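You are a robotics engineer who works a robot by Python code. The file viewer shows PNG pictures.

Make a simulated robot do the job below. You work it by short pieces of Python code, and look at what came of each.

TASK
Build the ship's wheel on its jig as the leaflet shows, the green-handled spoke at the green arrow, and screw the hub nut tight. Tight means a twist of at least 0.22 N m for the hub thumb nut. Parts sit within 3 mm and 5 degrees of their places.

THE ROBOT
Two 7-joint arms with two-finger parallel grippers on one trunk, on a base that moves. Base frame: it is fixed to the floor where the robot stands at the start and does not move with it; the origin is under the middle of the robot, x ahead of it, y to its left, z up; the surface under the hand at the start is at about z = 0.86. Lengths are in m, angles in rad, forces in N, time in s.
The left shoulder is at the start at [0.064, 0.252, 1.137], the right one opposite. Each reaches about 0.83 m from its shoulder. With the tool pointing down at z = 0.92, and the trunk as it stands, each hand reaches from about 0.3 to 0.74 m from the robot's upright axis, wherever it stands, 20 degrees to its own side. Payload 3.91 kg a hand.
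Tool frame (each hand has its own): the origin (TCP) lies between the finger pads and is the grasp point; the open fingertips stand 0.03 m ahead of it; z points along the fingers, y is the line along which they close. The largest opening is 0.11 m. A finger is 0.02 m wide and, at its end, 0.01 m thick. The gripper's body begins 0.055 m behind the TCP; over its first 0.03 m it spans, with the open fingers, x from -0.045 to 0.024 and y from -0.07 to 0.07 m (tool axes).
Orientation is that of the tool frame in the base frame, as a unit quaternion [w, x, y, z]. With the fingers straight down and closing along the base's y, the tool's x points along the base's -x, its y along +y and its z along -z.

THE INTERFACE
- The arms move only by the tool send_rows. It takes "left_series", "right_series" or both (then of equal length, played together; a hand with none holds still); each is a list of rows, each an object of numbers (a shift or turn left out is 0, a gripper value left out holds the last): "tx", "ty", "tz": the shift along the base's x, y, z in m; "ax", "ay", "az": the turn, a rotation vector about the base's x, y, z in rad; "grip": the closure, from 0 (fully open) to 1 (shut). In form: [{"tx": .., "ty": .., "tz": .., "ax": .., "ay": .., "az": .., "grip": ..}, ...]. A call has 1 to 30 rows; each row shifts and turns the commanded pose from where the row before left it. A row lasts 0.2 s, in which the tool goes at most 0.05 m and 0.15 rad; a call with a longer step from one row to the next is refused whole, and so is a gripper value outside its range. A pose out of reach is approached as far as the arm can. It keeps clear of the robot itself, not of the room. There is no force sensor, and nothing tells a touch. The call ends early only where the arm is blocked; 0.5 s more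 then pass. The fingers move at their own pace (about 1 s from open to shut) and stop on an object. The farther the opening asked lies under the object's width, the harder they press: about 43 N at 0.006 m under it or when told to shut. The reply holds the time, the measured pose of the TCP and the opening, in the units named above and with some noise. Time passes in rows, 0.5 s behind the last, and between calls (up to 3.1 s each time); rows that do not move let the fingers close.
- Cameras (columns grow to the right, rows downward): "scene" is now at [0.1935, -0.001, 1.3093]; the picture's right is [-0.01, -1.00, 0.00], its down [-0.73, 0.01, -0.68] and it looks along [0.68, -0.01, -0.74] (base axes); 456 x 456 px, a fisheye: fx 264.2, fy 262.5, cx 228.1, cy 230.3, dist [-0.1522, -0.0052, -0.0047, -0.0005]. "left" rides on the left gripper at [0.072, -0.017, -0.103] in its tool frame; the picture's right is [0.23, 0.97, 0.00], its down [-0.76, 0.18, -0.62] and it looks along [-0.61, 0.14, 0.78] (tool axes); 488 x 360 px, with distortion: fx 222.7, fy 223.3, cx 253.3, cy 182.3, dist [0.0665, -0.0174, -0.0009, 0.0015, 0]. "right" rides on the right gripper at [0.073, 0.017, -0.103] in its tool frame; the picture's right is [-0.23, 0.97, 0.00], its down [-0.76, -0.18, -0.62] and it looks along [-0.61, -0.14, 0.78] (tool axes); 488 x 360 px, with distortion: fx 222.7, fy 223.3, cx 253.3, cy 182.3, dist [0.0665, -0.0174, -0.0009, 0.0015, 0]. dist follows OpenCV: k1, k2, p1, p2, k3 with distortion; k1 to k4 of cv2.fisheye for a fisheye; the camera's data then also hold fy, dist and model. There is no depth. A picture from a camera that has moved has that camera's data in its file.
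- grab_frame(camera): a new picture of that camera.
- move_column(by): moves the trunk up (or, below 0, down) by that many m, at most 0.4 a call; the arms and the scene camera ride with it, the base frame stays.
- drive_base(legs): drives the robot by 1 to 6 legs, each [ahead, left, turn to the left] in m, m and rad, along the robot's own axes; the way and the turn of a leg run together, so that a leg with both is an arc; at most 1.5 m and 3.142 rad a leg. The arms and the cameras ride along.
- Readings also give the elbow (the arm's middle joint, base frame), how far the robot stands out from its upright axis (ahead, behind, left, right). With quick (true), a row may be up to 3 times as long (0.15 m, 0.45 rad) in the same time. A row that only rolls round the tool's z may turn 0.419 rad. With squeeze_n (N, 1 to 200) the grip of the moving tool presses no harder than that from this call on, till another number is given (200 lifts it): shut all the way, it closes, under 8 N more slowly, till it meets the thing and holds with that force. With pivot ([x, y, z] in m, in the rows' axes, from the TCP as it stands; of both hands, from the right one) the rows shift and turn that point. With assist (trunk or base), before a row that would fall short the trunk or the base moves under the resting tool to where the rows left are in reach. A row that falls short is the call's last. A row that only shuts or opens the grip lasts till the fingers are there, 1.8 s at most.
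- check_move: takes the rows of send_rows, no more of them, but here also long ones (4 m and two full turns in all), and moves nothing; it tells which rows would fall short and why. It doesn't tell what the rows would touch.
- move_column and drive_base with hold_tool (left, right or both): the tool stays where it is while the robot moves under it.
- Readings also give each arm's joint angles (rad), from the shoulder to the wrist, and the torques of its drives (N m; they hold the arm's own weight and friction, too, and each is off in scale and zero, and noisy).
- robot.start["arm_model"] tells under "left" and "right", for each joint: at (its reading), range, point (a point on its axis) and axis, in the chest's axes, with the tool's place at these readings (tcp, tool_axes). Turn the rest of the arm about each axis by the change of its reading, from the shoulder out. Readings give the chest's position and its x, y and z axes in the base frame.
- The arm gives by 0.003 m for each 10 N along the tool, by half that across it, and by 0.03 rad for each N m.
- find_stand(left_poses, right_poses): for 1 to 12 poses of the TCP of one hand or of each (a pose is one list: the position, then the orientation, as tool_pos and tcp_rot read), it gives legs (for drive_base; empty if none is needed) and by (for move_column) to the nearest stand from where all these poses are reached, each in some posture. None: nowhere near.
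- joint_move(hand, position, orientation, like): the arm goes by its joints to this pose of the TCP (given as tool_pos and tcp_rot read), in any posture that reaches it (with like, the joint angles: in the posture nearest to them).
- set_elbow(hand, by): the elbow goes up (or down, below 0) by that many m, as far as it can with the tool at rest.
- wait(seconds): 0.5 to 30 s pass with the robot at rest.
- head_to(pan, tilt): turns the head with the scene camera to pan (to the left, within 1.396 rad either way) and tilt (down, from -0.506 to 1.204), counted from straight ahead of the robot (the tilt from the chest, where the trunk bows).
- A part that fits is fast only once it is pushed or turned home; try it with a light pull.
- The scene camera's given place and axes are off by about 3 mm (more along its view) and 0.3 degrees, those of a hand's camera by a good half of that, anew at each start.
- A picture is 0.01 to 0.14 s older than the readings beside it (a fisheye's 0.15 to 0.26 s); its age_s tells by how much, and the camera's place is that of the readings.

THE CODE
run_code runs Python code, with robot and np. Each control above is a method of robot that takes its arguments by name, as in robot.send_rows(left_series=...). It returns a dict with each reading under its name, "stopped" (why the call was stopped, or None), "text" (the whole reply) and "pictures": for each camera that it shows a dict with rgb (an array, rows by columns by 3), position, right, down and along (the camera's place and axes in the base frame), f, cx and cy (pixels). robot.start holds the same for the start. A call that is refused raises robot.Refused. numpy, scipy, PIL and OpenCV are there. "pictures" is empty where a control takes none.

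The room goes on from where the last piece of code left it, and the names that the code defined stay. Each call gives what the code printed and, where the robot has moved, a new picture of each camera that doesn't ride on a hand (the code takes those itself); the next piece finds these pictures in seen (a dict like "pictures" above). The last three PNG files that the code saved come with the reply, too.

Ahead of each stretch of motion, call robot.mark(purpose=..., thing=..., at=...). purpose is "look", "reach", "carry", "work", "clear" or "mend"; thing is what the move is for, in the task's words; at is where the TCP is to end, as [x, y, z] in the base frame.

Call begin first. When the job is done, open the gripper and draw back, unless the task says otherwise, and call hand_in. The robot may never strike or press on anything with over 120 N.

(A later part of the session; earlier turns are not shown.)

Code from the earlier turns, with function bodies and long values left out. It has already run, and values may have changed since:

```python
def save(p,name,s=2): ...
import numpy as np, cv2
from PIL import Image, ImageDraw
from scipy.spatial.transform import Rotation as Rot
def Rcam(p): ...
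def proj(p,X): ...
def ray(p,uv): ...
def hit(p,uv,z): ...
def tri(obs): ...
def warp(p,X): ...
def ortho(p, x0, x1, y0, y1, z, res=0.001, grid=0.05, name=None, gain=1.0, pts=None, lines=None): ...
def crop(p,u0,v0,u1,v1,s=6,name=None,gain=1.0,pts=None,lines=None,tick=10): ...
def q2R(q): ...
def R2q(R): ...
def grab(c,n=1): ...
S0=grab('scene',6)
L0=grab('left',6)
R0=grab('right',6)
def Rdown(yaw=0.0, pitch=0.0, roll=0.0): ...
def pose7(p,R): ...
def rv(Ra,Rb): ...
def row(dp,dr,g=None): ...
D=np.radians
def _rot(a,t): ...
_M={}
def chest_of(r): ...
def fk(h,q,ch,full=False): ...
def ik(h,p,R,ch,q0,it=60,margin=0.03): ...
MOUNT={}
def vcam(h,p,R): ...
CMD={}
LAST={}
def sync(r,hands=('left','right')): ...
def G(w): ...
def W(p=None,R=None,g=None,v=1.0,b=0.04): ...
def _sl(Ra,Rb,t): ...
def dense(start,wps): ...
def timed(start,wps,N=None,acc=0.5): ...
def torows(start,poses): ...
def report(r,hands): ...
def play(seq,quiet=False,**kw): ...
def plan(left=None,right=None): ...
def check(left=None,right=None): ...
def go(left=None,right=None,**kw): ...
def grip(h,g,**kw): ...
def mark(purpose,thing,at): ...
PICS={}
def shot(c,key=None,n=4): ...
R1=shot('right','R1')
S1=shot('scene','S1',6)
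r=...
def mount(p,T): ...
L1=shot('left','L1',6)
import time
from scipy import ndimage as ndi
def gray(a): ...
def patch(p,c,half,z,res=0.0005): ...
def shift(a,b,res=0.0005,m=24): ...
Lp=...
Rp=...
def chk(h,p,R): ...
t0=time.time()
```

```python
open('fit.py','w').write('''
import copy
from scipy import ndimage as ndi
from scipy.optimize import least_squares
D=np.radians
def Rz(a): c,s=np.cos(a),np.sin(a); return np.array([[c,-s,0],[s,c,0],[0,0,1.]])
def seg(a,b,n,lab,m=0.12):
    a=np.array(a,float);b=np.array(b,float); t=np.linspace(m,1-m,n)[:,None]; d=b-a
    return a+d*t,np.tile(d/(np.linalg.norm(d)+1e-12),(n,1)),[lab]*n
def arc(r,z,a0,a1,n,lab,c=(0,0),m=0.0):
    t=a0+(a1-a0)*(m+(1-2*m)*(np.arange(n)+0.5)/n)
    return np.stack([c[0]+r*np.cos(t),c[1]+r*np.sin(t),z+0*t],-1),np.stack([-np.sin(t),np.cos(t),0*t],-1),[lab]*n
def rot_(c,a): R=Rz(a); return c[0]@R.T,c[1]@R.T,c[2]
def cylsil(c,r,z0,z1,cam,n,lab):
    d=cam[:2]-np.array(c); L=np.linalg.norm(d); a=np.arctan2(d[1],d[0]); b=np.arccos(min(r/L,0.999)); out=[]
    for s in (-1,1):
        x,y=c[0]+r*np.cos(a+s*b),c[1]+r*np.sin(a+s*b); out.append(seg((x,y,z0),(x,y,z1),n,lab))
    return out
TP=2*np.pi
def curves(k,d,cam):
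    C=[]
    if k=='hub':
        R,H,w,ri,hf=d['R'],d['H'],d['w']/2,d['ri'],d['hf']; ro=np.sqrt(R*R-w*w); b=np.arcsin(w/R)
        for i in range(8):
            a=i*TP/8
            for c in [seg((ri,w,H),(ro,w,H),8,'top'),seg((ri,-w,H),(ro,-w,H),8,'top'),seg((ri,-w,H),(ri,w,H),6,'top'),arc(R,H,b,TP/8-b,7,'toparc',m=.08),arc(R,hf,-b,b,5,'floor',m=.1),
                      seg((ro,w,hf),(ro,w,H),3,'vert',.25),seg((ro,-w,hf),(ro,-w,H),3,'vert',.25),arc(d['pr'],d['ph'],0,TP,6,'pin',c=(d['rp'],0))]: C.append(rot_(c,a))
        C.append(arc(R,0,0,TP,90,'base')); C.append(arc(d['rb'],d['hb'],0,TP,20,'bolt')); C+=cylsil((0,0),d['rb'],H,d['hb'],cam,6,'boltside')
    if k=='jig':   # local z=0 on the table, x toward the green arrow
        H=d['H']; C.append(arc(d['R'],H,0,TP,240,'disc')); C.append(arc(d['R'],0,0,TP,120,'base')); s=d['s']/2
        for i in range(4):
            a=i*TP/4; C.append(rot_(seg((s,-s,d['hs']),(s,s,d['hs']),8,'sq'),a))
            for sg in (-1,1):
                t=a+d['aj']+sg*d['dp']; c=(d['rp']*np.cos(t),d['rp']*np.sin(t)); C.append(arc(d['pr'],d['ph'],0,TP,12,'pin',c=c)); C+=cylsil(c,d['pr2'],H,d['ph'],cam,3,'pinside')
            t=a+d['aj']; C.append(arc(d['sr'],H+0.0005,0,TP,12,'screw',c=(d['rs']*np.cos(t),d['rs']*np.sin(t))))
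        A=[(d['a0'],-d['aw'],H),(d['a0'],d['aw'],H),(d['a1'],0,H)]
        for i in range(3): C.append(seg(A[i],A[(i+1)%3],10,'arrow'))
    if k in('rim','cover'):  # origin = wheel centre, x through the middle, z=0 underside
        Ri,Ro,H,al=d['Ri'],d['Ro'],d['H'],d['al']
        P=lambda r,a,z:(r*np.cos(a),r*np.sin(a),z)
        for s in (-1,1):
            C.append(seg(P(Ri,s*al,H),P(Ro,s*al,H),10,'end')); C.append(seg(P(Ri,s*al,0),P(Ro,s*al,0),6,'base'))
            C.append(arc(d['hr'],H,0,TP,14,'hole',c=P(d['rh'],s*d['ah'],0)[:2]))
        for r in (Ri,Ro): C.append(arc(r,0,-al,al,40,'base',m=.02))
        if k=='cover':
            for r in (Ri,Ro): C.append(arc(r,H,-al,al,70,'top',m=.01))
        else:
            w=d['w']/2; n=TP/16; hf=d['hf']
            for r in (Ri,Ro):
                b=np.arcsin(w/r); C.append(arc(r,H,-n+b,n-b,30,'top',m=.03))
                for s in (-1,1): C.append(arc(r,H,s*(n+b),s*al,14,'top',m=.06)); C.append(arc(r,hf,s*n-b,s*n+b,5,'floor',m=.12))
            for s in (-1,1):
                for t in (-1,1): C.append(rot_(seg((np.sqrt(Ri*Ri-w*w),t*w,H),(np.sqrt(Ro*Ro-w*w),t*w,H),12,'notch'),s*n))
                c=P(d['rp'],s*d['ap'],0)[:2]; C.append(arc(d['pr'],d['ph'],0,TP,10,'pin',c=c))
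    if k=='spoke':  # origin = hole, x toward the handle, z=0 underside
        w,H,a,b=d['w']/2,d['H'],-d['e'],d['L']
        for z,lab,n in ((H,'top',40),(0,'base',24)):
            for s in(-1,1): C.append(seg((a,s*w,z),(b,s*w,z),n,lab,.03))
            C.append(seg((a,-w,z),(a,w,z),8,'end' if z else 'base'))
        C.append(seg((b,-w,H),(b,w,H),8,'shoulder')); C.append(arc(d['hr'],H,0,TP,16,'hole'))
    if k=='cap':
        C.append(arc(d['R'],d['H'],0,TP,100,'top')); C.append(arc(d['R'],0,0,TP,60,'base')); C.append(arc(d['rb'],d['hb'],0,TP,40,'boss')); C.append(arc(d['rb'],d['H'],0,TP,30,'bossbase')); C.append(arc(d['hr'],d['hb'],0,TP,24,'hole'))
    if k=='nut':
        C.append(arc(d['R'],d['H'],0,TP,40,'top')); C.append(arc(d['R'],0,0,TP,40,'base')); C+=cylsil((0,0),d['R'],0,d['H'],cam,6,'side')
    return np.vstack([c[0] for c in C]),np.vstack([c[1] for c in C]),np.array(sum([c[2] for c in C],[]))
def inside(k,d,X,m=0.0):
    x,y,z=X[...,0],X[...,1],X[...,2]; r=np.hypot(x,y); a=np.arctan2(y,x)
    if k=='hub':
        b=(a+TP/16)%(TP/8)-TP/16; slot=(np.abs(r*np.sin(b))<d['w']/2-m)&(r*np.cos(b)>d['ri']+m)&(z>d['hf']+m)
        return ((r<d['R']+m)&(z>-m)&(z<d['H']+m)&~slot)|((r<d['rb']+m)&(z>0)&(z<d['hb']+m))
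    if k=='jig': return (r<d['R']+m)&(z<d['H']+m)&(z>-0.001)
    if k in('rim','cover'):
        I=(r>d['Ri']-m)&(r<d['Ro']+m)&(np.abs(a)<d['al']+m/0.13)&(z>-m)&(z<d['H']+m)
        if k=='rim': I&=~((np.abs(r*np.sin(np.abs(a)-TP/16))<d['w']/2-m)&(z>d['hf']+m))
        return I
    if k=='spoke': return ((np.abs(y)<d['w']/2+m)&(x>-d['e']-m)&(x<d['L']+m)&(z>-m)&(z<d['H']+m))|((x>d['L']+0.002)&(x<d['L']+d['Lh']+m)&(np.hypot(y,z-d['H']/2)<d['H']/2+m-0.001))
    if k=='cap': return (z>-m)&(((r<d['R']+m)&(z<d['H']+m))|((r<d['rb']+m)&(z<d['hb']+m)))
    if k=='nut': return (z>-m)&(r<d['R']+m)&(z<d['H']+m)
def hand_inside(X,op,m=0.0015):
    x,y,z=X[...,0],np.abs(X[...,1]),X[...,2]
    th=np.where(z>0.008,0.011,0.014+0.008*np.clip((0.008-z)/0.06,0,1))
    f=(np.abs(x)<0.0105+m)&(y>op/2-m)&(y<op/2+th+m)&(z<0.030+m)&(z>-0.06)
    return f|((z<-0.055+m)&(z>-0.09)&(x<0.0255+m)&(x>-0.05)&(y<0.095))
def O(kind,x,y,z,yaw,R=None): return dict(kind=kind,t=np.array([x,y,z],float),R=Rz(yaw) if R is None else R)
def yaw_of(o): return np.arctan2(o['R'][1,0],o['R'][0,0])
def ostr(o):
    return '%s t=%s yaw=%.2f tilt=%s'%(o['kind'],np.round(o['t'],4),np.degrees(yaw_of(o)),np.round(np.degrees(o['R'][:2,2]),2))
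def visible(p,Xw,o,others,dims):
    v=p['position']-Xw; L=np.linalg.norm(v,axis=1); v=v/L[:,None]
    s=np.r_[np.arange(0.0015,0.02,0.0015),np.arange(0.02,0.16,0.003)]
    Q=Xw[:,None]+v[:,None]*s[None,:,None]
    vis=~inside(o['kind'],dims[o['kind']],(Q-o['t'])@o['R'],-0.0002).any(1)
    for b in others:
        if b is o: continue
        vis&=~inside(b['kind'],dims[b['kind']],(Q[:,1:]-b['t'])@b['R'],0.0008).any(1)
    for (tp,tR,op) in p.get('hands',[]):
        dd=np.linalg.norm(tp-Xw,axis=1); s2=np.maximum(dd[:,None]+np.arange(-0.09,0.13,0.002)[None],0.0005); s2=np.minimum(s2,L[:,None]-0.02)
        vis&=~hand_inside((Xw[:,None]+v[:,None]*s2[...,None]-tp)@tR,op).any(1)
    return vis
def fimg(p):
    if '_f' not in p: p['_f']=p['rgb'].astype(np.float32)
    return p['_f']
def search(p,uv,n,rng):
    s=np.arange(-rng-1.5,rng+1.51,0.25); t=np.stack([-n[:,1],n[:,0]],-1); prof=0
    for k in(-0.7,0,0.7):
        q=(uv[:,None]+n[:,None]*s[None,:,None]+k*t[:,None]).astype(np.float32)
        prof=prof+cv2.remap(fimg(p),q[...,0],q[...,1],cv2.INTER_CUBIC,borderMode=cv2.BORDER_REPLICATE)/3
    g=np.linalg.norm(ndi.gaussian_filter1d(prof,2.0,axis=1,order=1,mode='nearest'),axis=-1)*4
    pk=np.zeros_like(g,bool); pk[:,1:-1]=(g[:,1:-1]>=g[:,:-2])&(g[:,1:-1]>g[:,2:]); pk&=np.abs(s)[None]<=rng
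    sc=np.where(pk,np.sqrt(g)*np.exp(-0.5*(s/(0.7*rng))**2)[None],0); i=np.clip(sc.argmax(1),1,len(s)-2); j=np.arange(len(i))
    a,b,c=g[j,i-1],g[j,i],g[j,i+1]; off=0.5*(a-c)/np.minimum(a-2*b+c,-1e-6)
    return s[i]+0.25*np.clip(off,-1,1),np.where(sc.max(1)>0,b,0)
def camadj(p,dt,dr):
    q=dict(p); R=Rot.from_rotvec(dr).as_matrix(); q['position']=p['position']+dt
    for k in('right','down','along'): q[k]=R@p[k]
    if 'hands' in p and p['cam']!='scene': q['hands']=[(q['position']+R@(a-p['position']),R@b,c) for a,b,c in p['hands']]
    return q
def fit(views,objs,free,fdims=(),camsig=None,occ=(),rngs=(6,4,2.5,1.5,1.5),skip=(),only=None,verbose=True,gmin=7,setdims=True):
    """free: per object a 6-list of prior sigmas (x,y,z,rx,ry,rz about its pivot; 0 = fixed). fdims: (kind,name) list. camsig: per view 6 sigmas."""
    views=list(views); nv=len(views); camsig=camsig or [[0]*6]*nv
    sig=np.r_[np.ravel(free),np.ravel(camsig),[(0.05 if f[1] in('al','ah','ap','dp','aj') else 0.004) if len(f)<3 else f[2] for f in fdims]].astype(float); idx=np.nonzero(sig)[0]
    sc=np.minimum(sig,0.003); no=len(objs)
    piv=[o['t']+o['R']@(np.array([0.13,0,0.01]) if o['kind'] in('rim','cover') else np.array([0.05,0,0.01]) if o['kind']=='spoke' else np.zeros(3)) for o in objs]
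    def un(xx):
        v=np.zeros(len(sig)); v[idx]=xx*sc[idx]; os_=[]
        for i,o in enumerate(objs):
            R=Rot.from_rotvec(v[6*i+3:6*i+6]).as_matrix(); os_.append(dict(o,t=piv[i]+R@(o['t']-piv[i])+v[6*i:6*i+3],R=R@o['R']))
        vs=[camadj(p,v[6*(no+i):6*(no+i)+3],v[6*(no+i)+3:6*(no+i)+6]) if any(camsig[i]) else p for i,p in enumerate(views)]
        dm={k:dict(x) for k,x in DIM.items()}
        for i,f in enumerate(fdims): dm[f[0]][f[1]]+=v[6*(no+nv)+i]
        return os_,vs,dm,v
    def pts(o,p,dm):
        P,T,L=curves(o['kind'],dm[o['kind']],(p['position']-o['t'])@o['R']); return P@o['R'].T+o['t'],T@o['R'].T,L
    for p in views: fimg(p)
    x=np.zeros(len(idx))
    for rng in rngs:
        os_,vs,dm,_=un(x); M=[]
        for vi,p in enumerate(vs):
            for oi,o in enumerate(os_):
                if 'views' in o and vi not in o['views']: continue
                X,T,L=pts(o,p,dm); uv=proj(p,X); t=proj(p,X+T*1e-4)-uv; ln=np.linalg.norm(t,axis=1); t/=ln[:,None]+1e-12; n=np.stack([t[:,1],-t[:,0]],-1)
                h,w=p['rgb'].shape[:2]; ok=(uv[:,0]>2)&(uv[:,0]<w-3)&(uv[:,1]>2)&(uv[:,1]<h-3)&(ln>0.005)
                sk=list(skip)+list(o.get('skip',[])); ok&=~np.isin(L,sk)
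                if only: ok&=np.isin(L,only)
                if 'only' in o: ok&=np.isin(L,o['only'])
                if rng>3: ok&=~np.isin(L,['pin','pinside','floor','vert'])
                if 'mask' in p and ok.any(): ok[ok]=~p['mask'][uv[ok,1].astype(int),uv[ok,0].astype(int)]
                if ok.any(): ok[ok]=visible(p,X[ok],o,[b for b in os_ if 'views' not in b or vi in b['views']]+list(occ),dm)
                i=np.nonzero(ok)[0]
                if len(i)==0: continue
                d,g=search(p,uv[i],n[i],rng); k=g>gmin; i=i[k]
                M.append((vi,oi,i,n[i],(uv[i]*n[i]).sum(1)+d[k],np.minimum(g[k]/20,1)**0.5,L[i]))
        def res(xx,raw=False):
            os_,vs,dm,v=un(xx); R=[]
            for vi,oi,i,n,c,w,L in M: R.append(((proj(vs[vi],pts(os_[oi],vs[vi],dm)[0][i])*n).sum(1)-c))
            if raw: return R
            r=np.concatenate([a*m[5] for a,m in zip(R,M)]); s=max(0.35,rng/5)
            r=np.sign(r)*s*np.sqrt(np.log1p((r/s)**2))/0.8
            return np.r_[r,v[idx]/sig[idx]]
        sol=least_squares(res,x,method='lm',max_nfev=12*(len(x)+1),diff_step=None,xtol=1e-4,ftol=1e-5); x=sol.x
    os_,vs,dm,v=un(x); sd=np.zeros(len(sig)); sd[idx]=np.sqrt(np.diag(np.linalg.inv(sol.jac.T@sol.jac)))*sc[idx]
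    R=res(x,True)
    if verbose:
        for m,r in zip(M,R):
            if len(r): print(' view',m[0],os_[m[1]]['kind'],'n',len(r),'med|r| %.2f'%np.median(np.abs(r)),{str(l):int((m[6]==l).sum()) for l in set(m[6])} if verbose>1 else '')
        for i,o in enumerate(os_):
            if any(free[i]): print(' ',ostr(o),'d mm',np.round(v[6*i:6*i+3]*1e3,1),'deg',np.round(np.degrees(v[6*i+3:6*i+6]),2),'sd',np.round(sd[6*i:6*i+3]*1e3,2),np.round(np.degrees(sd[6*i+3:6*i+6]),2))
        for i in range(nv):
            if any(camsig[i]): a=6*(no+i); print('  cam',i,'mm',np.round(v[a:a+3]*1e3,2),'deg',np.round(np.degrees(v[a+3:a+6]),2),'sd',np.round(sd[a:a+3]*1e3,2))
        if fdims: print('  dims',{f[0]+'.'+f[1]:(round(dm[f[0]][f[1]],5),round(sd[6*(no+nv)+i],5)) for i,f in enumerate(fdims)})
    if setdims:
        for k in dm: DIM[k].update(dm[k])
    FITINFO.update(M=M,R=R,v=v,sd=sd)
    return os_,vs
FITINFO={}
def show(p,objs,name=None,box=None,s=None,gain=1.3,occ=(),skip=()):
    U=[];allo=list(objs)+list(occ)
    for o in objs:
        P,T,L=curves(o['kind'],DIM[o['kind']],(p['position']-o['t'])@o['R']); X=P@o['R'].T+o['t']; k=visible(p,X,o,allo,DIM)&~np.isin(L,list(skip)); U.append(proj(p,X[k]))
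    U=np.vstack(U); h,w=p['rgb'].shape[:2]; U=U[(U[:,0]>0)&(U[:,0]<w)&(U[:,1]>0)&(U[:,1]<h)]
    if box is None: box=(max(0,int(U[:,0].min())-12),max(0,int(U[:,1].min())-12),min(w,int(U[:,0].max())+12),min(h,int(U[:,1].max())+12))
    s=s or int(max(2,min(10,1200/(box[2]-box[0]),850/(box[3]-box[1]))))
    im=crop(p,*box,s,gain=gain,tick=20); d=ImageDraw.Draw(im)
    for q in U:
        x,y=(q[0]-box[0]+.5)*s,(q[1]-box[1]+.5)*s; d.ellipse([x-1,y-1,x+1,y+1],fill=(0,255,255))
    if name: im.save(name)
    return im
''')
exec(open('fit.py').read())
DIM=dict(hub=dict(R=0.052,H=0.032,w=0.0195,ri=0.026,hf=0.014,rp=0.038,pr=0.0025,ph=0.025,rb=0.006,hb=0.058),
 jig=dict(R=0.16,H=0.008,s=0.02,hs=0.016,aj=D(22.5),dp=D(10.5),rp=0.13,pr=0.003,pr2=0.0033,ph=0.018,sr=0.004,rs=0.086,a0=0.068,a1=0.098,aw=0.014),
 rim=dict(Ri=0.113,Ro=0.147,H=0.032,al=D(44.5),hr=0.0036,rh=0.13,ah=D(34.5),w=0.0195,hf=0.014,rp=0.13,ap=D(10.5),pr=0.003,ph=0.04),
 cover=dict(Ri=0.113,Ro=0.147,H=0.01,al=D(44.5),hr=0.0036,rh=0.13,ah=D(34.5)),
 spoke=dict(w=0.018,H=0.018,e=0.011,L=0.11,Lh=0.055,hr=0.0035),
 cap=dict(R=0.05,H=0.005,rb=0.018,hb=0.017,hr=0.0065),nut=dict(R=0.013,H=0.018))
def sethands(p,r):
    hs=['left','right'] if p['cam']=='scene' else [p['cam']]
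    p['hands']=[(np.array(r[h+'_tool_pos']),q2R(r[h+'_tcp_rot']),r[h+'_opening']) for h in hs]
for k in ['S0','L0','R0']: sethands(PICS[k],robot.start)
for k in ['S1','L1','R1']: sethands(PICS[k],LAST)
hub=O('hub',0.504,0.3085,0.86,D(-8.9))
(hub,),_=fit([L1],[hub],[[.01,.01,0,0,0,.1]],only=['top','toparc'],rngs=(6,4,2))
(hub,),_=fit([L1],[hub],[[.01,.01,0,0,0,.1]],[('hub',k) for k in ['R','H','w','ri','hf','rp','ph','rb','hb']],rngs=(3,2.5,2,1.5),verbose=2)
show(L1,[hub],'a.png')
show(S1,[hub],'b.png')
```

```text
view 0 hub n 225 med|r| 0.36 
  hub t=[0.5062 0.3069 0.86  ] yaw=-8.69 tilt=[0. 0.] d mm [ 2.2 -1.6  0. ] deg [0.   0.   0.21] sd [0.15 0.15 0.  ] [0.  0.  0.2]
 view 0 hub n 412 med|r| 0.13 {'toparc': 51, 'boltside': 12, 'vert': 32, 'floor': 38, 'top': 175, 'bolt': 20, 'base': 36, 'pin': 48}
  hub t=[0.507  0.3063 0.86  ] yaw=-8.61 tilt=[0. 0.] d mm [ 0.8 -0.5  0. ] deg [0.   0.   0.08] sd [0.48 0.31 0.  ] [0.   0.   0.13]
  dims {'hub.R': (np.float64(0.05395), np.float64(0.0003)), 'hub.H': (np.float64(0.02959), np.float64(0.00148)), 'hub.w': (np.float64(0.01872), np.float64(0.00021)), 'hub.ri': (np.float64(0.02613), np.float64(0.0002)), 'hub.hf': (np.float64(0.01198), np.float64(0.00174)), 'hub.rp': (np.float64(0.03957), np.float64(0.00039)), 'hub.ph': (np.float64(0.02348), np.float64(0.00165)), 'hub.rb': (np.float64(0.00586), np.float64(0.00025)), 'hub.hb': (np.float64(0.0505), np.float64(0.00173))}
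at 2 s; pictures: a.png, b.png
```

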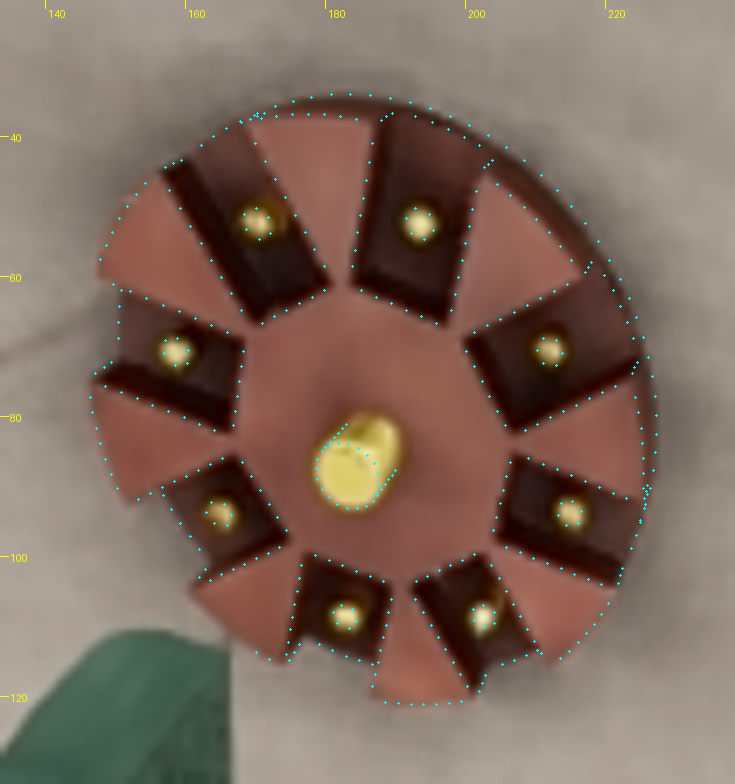

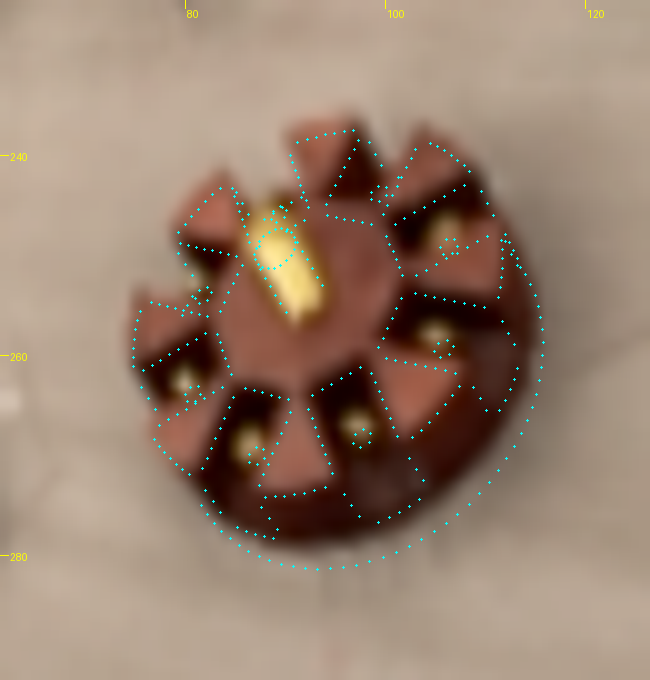

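```python
def from_holes(kind,A,B,inner):
    A=np.array(A)[:2];B=np.array(B)[:2]; m=(A+B)/2; t=(B-A)/np.linalg.norm(B-A); n=np.array([t[1],-t[0]])
    if n@np.array(inner)>0: n=-n
    d=DIM[kind]; c=m-n*d['rh']*np.cos(d['ah']); return O(kind,c[0],c[1],0.86,np.arctan2(n[1],n[0]))
jig=O('jig',0.541,0.021,0.86,D(177.3))
(jig,),_=fit([R0],[jig],[[.01,.01,0,0,0,.1]],[('jig','R'),('jig','a0'),('jig','a1'),('jig','aw')],skip=['base'],rngs=(6,4,3,2),verbose=2)
(jig,),_=fit([R0],[jig],[[.01,.01,0,0,0,.1]],[('jig',k) for k in ['R','a0','a1','aw','s','hs','dp','rp','pr','ph','sr','rs']],skip=['base','pinside'],rngs=(3,3,2,1.5),verbose=2)
show(R0,[jig],'a.png'); show(L1,[jig],'b.png'); show(S1,[jig],'c.png')
```

```text
view 0 jig n 340 med|r| 0.43 {'pin': 58, 'sq': 32, 'pinside': 24, 'arrow': 30, 'disc': 148, 'screw': 48}
  jig t=[0.5433 0.0184 0.86  ] yaw=176.35 tilt=[0. 0.] d mm [ 2.3 -2.6  0. ] deg [ 0.    0.   -0.95] sd [0.19 0.13 0.  ] [0.  0.  0.1]
  dims {'jig.R': (np.float64(0.15943), np.float64(0.00016)), 'jig.a0': (np.float64(0.06859), np.float64(0.00033)), 'jig.a1': (np.float64(0.09892), np.float64(0.00109)), 'jig.aw': (np.float64(0.01421), np.float64(0.00054))}
 view 0 jig n 329 med|r| 0.23 {'pin': 72, 'sq': 32, 'arrow': 30, 'disc': 147, 'screw': 48}
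  jig t=[0.543  0.0187 0.86  ] yaw=176.50 tilt=[0. 0.] d mm [-0.3  0.3  0. ] deg [0.   0.   0.15] sd [0.2  0.12 0.  ] [0.   0.   0.09]
  dims {'jig.R': (np.float64(0.15945), np.float64(0.00016)), 'jig.a0': (np.float64(0.06828), np.float64(0.00033)), 'jig.a1': (np.float64(0.0987), np.float64(0.00115)), 'jig.aw': (np.float64(0.01414), np.float64(0.00059)), 'jig.s': (np.float64(0.01983), np.float64(0.00045)), 'jig.hs': (np.float64(0.01354), np.float64(0.00094)), 'jig.dp': (np.float64(0.19091), np.float64(0.00185)), 'jig.rp': (np.float64(0.12582), np.float64(0.00034)), 'jig.pr': (np.float64(0.00338), np.float64(0.00016)), 'jig.ph': (np.float64(0.0189), np.float64(0.00079)), 'jig.sr': (np.float64(0.004), np.float64(0.0002)), 'jig.rs': (np.float64(0.08502), np.float64(0.0003))}
at 2 s; pictures: a.png, b.png, c.png
```

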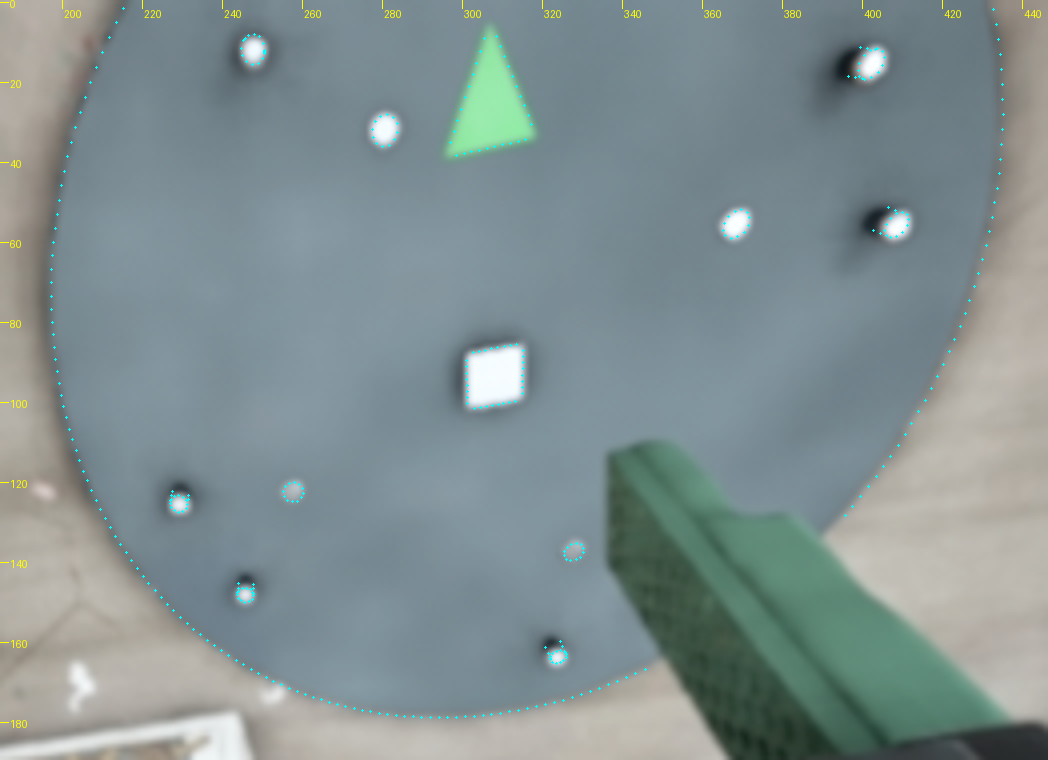

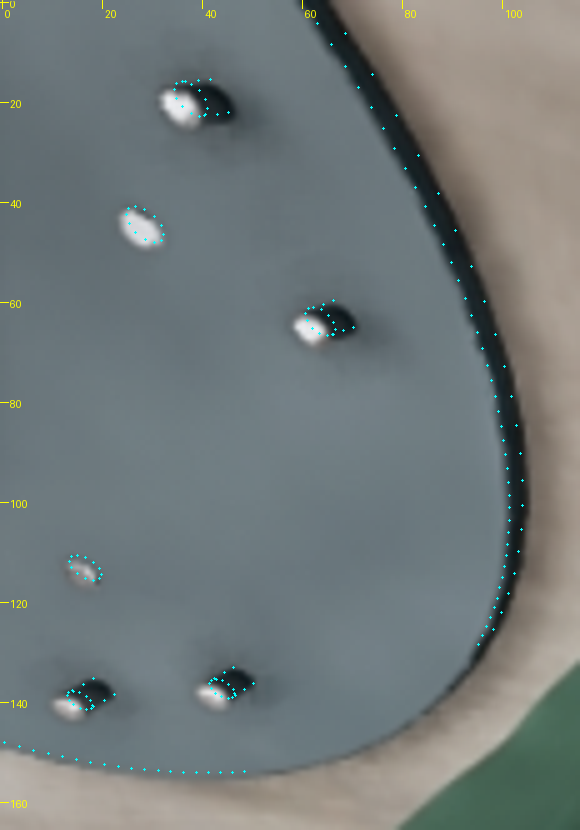

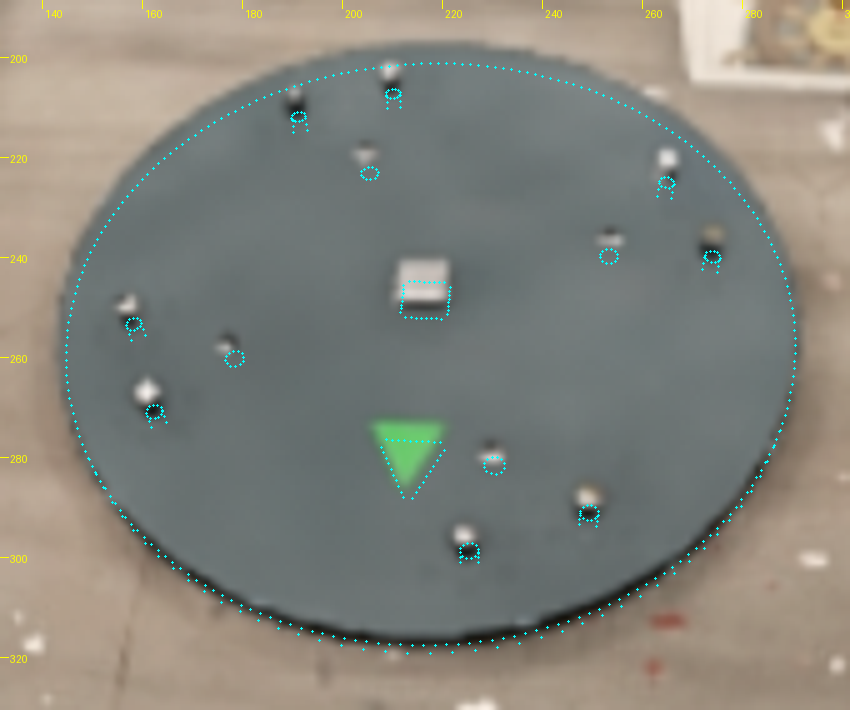

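```python
DIM['jig'].update(rp=0.125,ph=0.022,hs=0.016,dp=D(11))
for k in ['rim','cover']: DIM[k].update(Ri=0.109,Ro=0.141,rh=0.125,ah=D(34))
DIM['rim'].update(rp=0.125,ap=D(11),H=0.030,hf=0.012,w=0.0187,ph=0.039)
hp=lambda p,u,v,z: hit(p,(u/3-0.33,v/3-0.33),z)
c1=from_holes('cover',hp(L1,871,181,0.87),hp(L1,1047,369,0.87),(1,-0.5))
(c1,),_=fit([L1],[c1],[[.01,.01,0,0,0,.1]],[('cover',k) for k in ['Ri','Ro','al','rh','ah','hr']],skip=['base'],rngs=(6,4,3,2),verbose=2)
(c1,),_=fit([L1],[c1],[[.01,.01,0,0,0,.1]],[('cover',k) for k in ['Ri','Ro','al','rh','ah','hr','H']],rngs=(2,1.5,1.5),verbose=2)
show(L1,[c1],'a.png')
J=dict(jig); H_=dict(hub)
_,(Sc,)=fit([S1],[dict(jig,skip=['base','pin','pinside','screw']),dict(hub,only=['top','toparc']),dict(c1,skip=['base'])],[[0]*6]*3,camsig=[[.006,.004,.006,.008,.008,.008]],rngs=(6,5,3,2,1.5))
show(Sc,[jig,hub,c1],'b.png')
ortho(Sc,0.25,1.0,-0.7,0.7,0.878,0.001,name='c.png')
```

```text
view 0 cover n 185 med|r| 0.15 {'top': 137, 'hole': 28, 'end': 20}
  cover t=[0.5744 0.4552 0.86  ] yaw=152.49 tilt=[0. 0.] d mm [ 1.  -0.2  0. ] deg [0.   0.   0.13] sd [1.06 0.59 0.  ] [0.   0.   0.14]
  dims {'cover.Ri': (np.float64(0.10948), np.float64(0.0011)), 'cover.Ro': (np.float64(0.14233), np.float64(0.00107)), 'cover.al': (np.float64(0.77478), np.float64(0.007)), 'cover.rh': (np.float64(0.12597), np.float64(0.00103)), 'cover.ah': (np.float64(0.59079), np.float64(0.00591)), 'cover.hr': (np.float64(0.00436), np.float64(0.00023))}
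 view 0 cover n 243 med|r| 0.14 {'top': 137, 'hole': 28, 'end': 20, 'base': 58}
  cover t=[0.5782 0.4569 0.86  ] yaw=152.49 tilt=[0. 0.] d mm [3.7 1.7 0. ] deg [ 0.  0. -0.] sd [1.09 0.68 0.  ] [0.   0.   0.14]
  dims {'cover.Ri': (np.float64(0.11176), np.float64(0.00103)), 'cover.Ro': (np.float64(0.14518), np.float64(0.00106)), 'cover.al': (np.float64(0.77466), np.float64(0.00649)), 'cover.rh': (np.float64(0.12859), np.float64(0.001)), 'cover.ah': (np.float64(0.59119), np.float64(0.00557)), 'cover.hr': (np.float64(0.00446), np.float64(0.00024)), 'cover.H': (np.float64(0.00245), np.float64(0.00147))}
 view 0 jig n 265 med|r| 0.49 
 view 0 hub n 229 med|r| 0.22 
 view 0 cover n 159 med|r| 0.48 
  cam 0 mm [18.05 -6.27  2.92] deg [0.55 2.04 0.59] sd [1.44 1.18 1.46]
at 2 s; pictures: a.png, b.png, c.png
```

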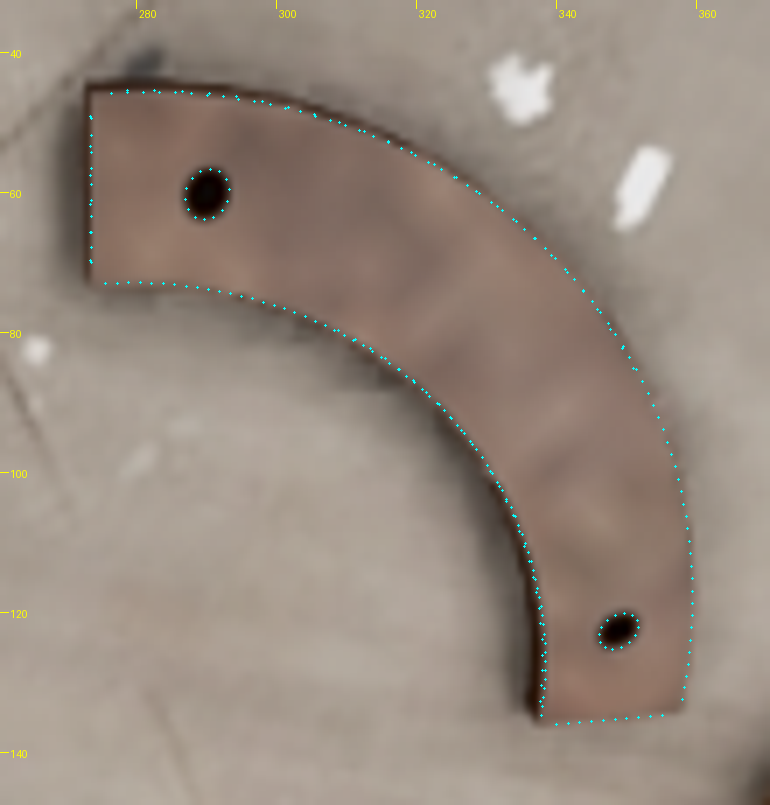

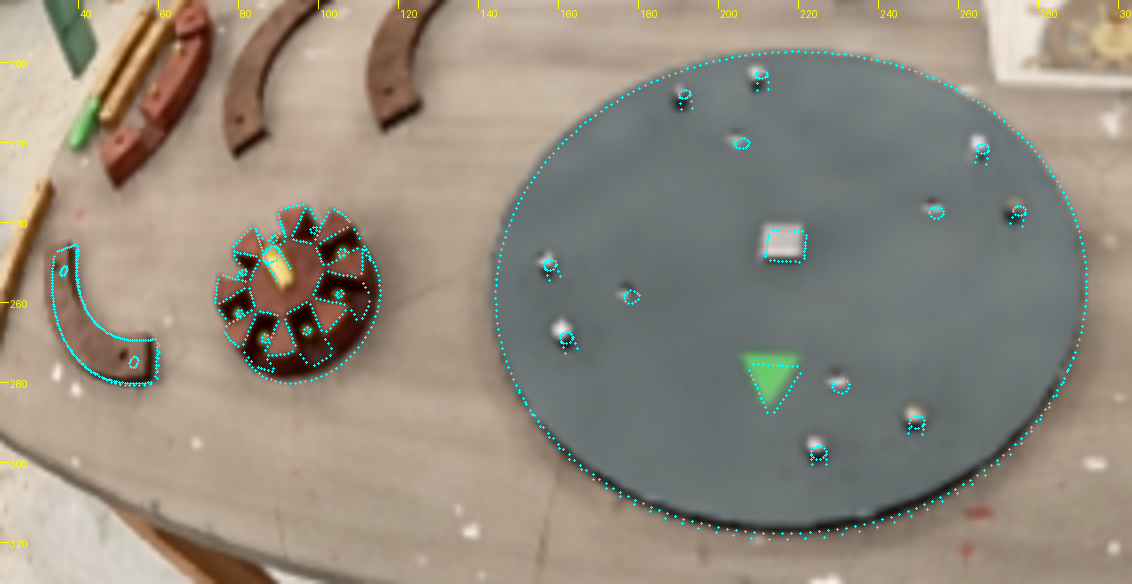

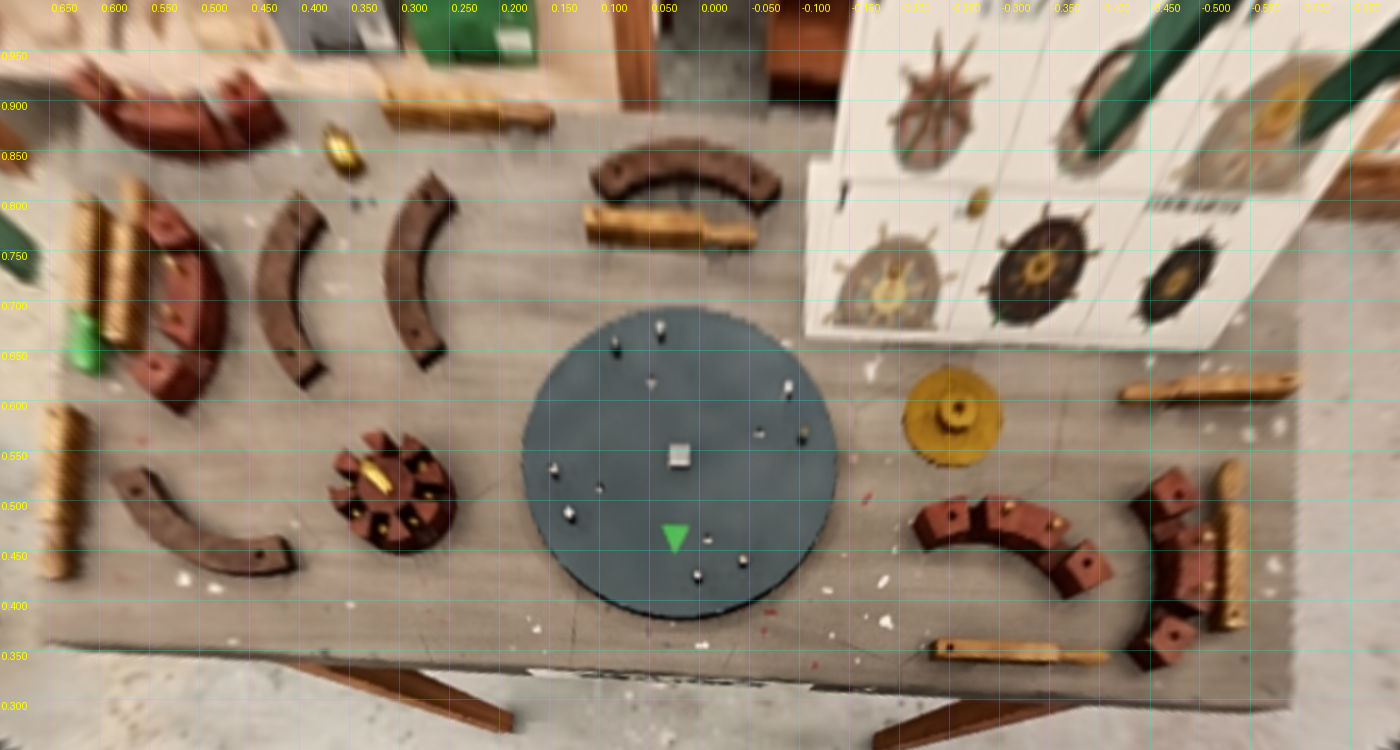

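```python
DIM['cover'].update(Ri=0.1088,Ro=0.1412,H=0.010,al=0.7747,rh=0.125,ah=0.591,hr=0.0043)
DIM['rim'].update(Ri=0.1088,Ro=0.1412,al=0.7747,ah=0.591,hr=0.0043)
ch=chest_of(LAST)
ph=[0.49,0.315,1.01]; Rh=Rdown(D(-20))
def stand(bx,by,hd):
    b0=np.array([0.0041,0.0015,0]); R=Rz(hd); return (R@(ch[0]-b0)+np.array([bx,by,0]),R@ch[1])
chB=stand(0.14,0.07,D(-22))
print('shoulders',[np.round(chB[0]+chB[1]@[0.02,s*0.252,0],3) for s in(1,-1)])
rng=np.random.default_rng(0); sols=[]
for i in range(150):
    rg=_M['left'][5]; q,e=ik('left',ph,Rh,ch,rng.uniform(rg[:,0],rg[:,1]),it=100)
    if e<1e-3:
        P=fk('left',q,ch,True)[3]; sols.append(np.r_[q,P[3]])
sols=np.array(sols); sols=sols[np.argsort(sols[:,-1])]
np.set_printoptions(suppress=True,linewidth=200)
print(np.round(sols[(sols[:,-1]>1.08)&(sols[:,-1]<1.26)&(sols[:,-2]>0.25)],2))
print(robot.check_move(left_series=[row(np.array([0.507,0.306,0.925])-CMD['left'][0],rv(CMD['left'][1],Rh)),row([0,0,0.05],[0,0,0]),row([0.036,-0.287,0],[0,0,0.09]),row([0,0,-0.04],[0,0,0])])['text'])
```

```text
shoulders [array([0.287, 0.281, 1.137]), array([ 0.099, -0.187,  1.137])]
[[ 1.7   0.92 -0.93  1.83  1.46 -1.98  0.48  0.28  0.5   1.08]
 [ 1.7   0.92 -0.93  1.83  1.46 -1.98  0.48  0.28  0.5   1.08]
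 [ 1.71  0.92 -0.93  1.83  1.46 -1.98  0.48  0.28  0.5   1.08]
 [ 1.71  0.92 -0.93  1.83 -1.68  1.98 -2.67  0.28  0.5   1.08]
 [ 1.71  0.92 -0.93  1.83 -1.68  1.97 -2.67  0.28  0.5   1.08]
 [ 1.71  0.92 -0.94  1.83  1.47 -1.97  0.48  0.28  0.5   1.08]
 [ 1.71  0.92 -0.94  1.83  1.47 -1.97  0.48  0.28  0.5   1.08]
 [ 1.71  0.93 -0.94  1.83  1.47 -1.97  0.48  0.28  0.5   1.08]
 [ 1.71  0.93 -0.94  1.83  1.47 -1.97  0.48  0.28  0.5   1.08]
 [ 1.72  0.93 -0.95  1.83 -1.67  1.97 -2.66  0.28  0.5   1.08]
 [ 1.74  0.94 -0.99  1.83 -1.65  1.95 -2.66  0.27  0.51  1.09]
 [ 1.75  0.94 -0.99  1.83 -1.65  1.95 -2.66  0.27  0.51  1.09]
 [ 1.76  0.94 -1.    1.83 -1.65  1.94 -2.66  0.27  0.51  1.09]
 [ 1.77  0.95 -1.02  1.83  1.5  -1.93  0.48  0.27  0.51  1.1 ]
 [ 1.9   0.99 -1.2   1.83  1.56 -1.84  0.48  0.27  0.51  1.12]
 [ 1.99  1.   -1.32  1.83 -1.54  1.78 -2.66  0.27  0.52  1.13]
 [-1.12  2.14  1.79  1.83  1.61 -1.77  0.48  0.27  0.52  1.14]
 [-1.12  2.14  1.79  1.83 -1.53  1.77 -2.66  0.26  0.52  1.14]
 [-1.08  2.13  1.74  1.83  1.63 -1.74  0.48  0.26  0.52  1.15]
 [ 2.07  1.01 -1.42  1.83 -1.51  1.74 -2.66  0.26  0.52  1.15]
 [ 2.16  1.01 -1.54  1.83 -1.47  1.68 -2.66  0.26  0.52  1.16]
 [ 2.17  1.01 -1.55  1.83 -1.47  1.68 -2.67  0.26  0.52  1.16]
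 [ 2.22  1.01 -1.62  1.83  1.69 -1.65  0.47  0.26  0.52  1.17]
 [-0.91  2.13  1.51  1.83  1.7  -1.65  0.47  0.26  0.52  1.17]
 [ 2.28  1.01 -1.7   1.83  1.72 -1.61  0.47  0.26  0.52  1.18]
 [ 2.32  1.01 -1.74  1.83  1.73 -1.6   0.47  0.26  0.52  1.19]
 [-0.82  2.13  1.39  1.83 -1.41  1.59 -2.68  0.26  0.52  1.19]
 [ 2.36  1.   -1.8   1.83  1.75 -1.57  0.46  0.26  0.52  1.2 ]
 [ 2.49  0.98 -1.97  1.83 -1.34  1.49 -2.7   0.25  0.51  1.22]
 [ 2.51  0.98 -1.99  1.83 -1.33  1.48 -2.7   0.25  0.51  1.22]
 [-0.59  2.18  1.08  1.83 -1.31  1.45 -2.71  0.25  0.51  1.23]
 [ 2.56  0.96 -2.06  1.83  1.84 -1.45  0.43  0.25  0.51  1.23]
 [-0.51  2.21  0.97  1.83  1.88 -1.39  0.42  0.25  0.51  1.25]
 [ 2.66  0.93 -2.2   1.83  1.89 -1.38  0.41  0.25  0.5   1.25]
 [-0.47  2.22  0.91  1.83 -1.24  1.36 -2.73  0.25  0.5   1.25]
 [-0.44  2.23  0.88  1.83  1.92 -1.35  0.4   0.25  0.5   1.26]]
left hand would fall short: row 3, 4 (row 3: joint 2 at its end (1 is at the shoulder); short by 0.132 m and 0.052 rad; another posture of the arm reaches the last pose; with assist the robot looks for a place from which the rows are in reach)
at 2 s; pictures: scene
```

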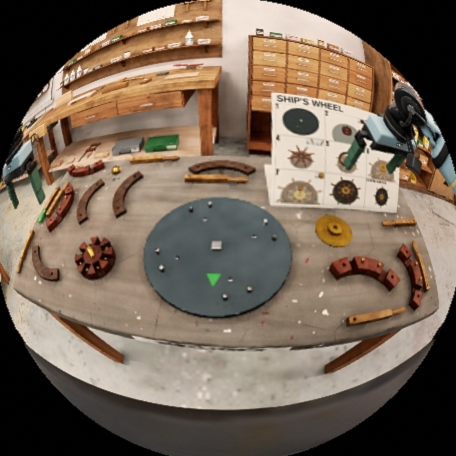

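```python
ph=[0.515,0.312,1.0]; Rh=Rdown(D(-20))
qg,e=ik('left',ph,Rh,ch,[2.25,1.0,-1.65,1.83,1.7,-1.63,0.47]); print(qg,e)
q0=np.array(LAST['left_joint angles'])
path=np.array([np.r_[fk('left',q0+(qg-q0)*t,ch)[0],fk('left',q0+(qg-q0)*t,ch,True)[3][3]] for t in np.linspace(0,1,9)]); print(np.round(path,3))
assert path[:,2].min()>0.985
mark('reach','hub',ph)
r=robot.joint_move(hand='left',position=ph,orientation=[float(v) for v in R2q(Rh)],like=[float(v) for v in qg])
LAST.clear(); LAST.update(r); CMD['left'][0]=np.array(ph); CMD['left'][1]=Rh; print(r['stopped']); report(r,['left'])
_shot=shot
def shot(c,key=None,n=4):
    p=_shot(c,key,n); sethands(p,LAST); return p
L2=shot('left','L2'); print(mount(L2,L2['tool']),mount(L2,L2['cmd'])[0])
show(L2,[hub,jig],'a.png',box=(0,0,488,240))
```

```text
[ 2.22330086  0.95351951 -1.66280883  1.73459605  1.68607612 -1.61185837  0.42930416] 4.225596705843175e-06
[[0.468 0.393 1.12  0.184 0.514 1.305]
 [0.435 0.476 1.117 0.125 0.546 1.283]
 [0.406 0.524 1.085 0.086 0.569 1.24 ]
 [0.396 0.532 1.039 0.075 0.582 1.188]
 [0.409 0.507 0.995 0.092 0.585 1.139]
 [0.437 0.457 0.968 0.132 0.578 1.108]
 [0.468 0.398 0.962 0.185 0.561 1.102]
 [0.494 0.345 0.974 0.237 0.537 1.125]
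 [0.515 0.312 1.    0.276 0.506 1.174]]
Traceback (most recent call last):
  File "code15", line 6, in <module>
    assert path[:,2].min()>0.985
           ^^^^^^^^^^^^^^^^^^^^^
AssertionError
at 2 s; pictures: none, as the robot has not moved
```

```python
ph=[0.510,0.310,1.03]; Rh=Rdown(D(-20))
qg,e=ik('left',ph,Rh,ch,[2.25,1.0,-1.65,1.83,1.7,-1.63,0.47])
path=np.array([fk('left',q0+(qg-q0)*t,ch)[0] for t in np.linspace(0,1,9)]); print(path[:,2].min())
mark('reach','hub',ph)
r=robot.joint_move(hand='left',position=ph,orientation=[float(v) for v in R2q(Rh)],like=[float(v) for v in qg])
LAST.clear(); LAST.update(r); CMD['left'][0]=np.array(ph); CMD['left'][1]=Rh; print(r['stopped']); report(r,['left'])
_shot=shot
def shot(c,key=None,n=4):
    p=_shot(c,key,n); sethands(p,LAST); return p
L2=shot('left','L2'); print(mount(L2,L2['tool']),mount(L2,L2['cmd'])[0])
show(L2,[hub,jig],'a.png',box=(0,0,488,240),s=3)
```

```text
0.9840416711463709
None
left t=7.6 pos [0.5103 0.31   1.0311] err mm [0.3 0.  1.1] deg [0.25 0.07 0.08] open 0.1101 q [ 2.24  0.96 -1.57  1.74  1.71 -1.7   0.45] tq [15.83, -2.16, 6.86, -1.8, 0.04, -0.06, 0.0]
(array([ 0.072 , -0.0167, -0.1023]), array([[ 0.2276,  0.9737,  0.002 ],
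       [-0.7607,  0.1791, -0.6239],
       [-0.6079,  0.1405,  0.7815]])) [ 0.0714 -0.017  -0.1035]
at 8 s; pictures: scene, a.png
```

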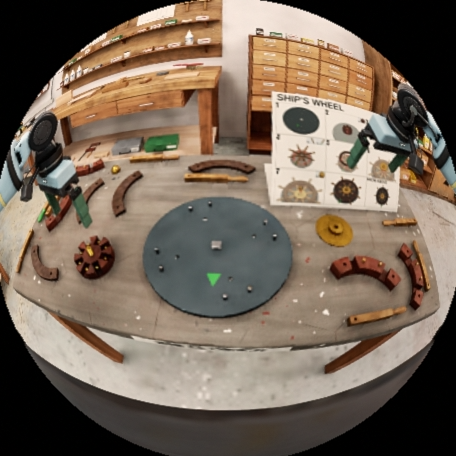

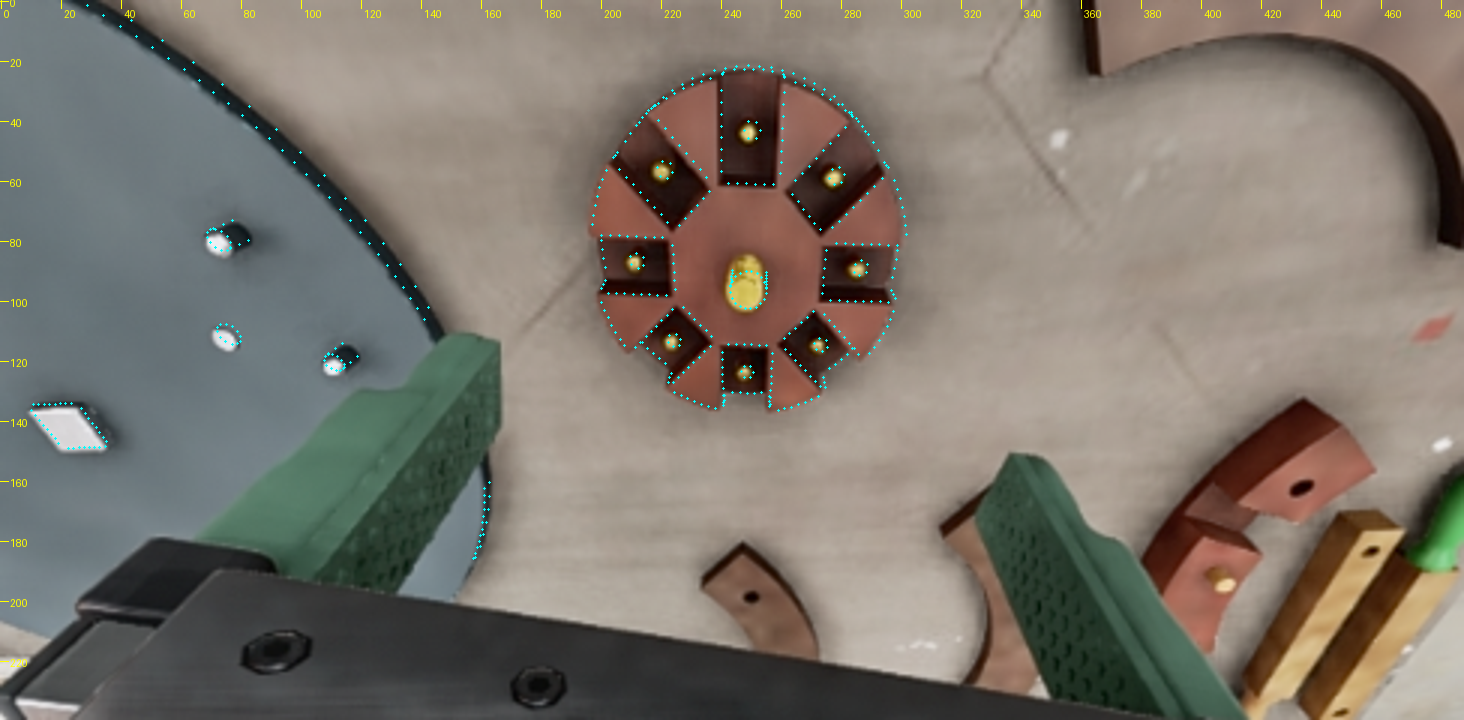

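```python
NM={'left':(np.array([0.072,-0.017,-0.103]),MOUNT['left'][1]),'right':(np.array([0.073,0.017,-0.103]),MOUNT['right'][1])}
def toolcam(p):
    h=p['cam']; c=dict(p); c['position']=NM[h][0].copy(); c['right'],c['down'],c['along']=NM[h][1]; return c
def fingerlines(op):
    L=[]
    for s in(-1,1):
        y=s*op/2; L.append([(0.01,y,-0.03),(0.01,y,0.03),(-0.01,y,0.03),(-0.01,y,-0.03)])
    return L
a=crop(toolcam(L2),125,100,185,190,9,lines=fingerlines(0.11),gain=1.5); b=crop(toolcam(L2),315,140,375,230,9,lines=fingerlines(0.11),gain=1.5)
def hcat(ims,name):
    im=Image.new('RGB',(sum(i.width for i in ims),max(i.height for i in ims))); x=0
    for i in ims: im.paste(i,(x,0)); x+=i.width
    im.save(name)
hcat([a,b],'a.png')
a=crop(toolcam(R1),140,140,200,230,9,lines=fingerlines(0.11),gain=1.5); b=crop(toolcam(R1),325,100,385,190,9,lines=fingerlines(0.11),gain=1.5); hcat([a,b],'b.png')
(hub,),_=fit([L1,L2],[hub],[[.01,.01,0,0,0,.1]],[('hub',k) for k in ['R','H','w','ri','hf','rp','ph','rb','hb']],camsig=[[.001,.001,.0005,0,0,.002],[0]*6],rngs=(3,2,1.5,1.2),verbose=2)
show(L2,[hub],'c.png')
```

```text
view 0 hub n 409 med|r| 0.12 {'toparc': 51, 'boltside': 12, 'vert': 30, 'floor': 38, 'top': 174, 'bolt': 20, 'base': 36, 'pin': 48}
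 view 1 hub n 407 med|r| 0.16 {'toparc': 56, 'boltside': 12, 'vert': 34, 'floor': 38, 'top': 176, 'bolt': 20, 'base': 25, 'pin': 46}
  hub t=[0.5082 0.3049 0.86  ] yaw=-8.63 tilt=[0. 0.] d mm [ 1.1 -1.4  0. ] deg [ 0.    0.   -0.02] sd [0.31 0.09 0.  ] [0.   0.   0.09]
  cam 0 mm [ 0.37 -0.89  0.12] deg [ 0.    0.   -0.02] sd [0.21 0.28 0.43]
  dims {'hub.R': (np.float64(0.05442), np.float64(0.00026)), 'hub.H': (np.float64(0.02736), np.float64(0.00109)), 'hub.w': (np.float64(0.01888), np.float64(0.00015)), 'hub.ri': (np.float64(0.02625), np.float64(0.00015)), 'hub.hf': (np.float64(0.0093), np.float64(0.00131)), 'hub.rp': (np.float64(0.04016), np.float64(0.00027)), 'hub.ph': (np.float64(0.02068), np.float64(0.00124)), 'hub.rb': (np.float64(0.00597), np.float64(0.00014)), 'hub.hb': (np.float64(0.04758), np.float64(0.00119))}
at 8 s; pictures: a.png, b.png, c.png
```

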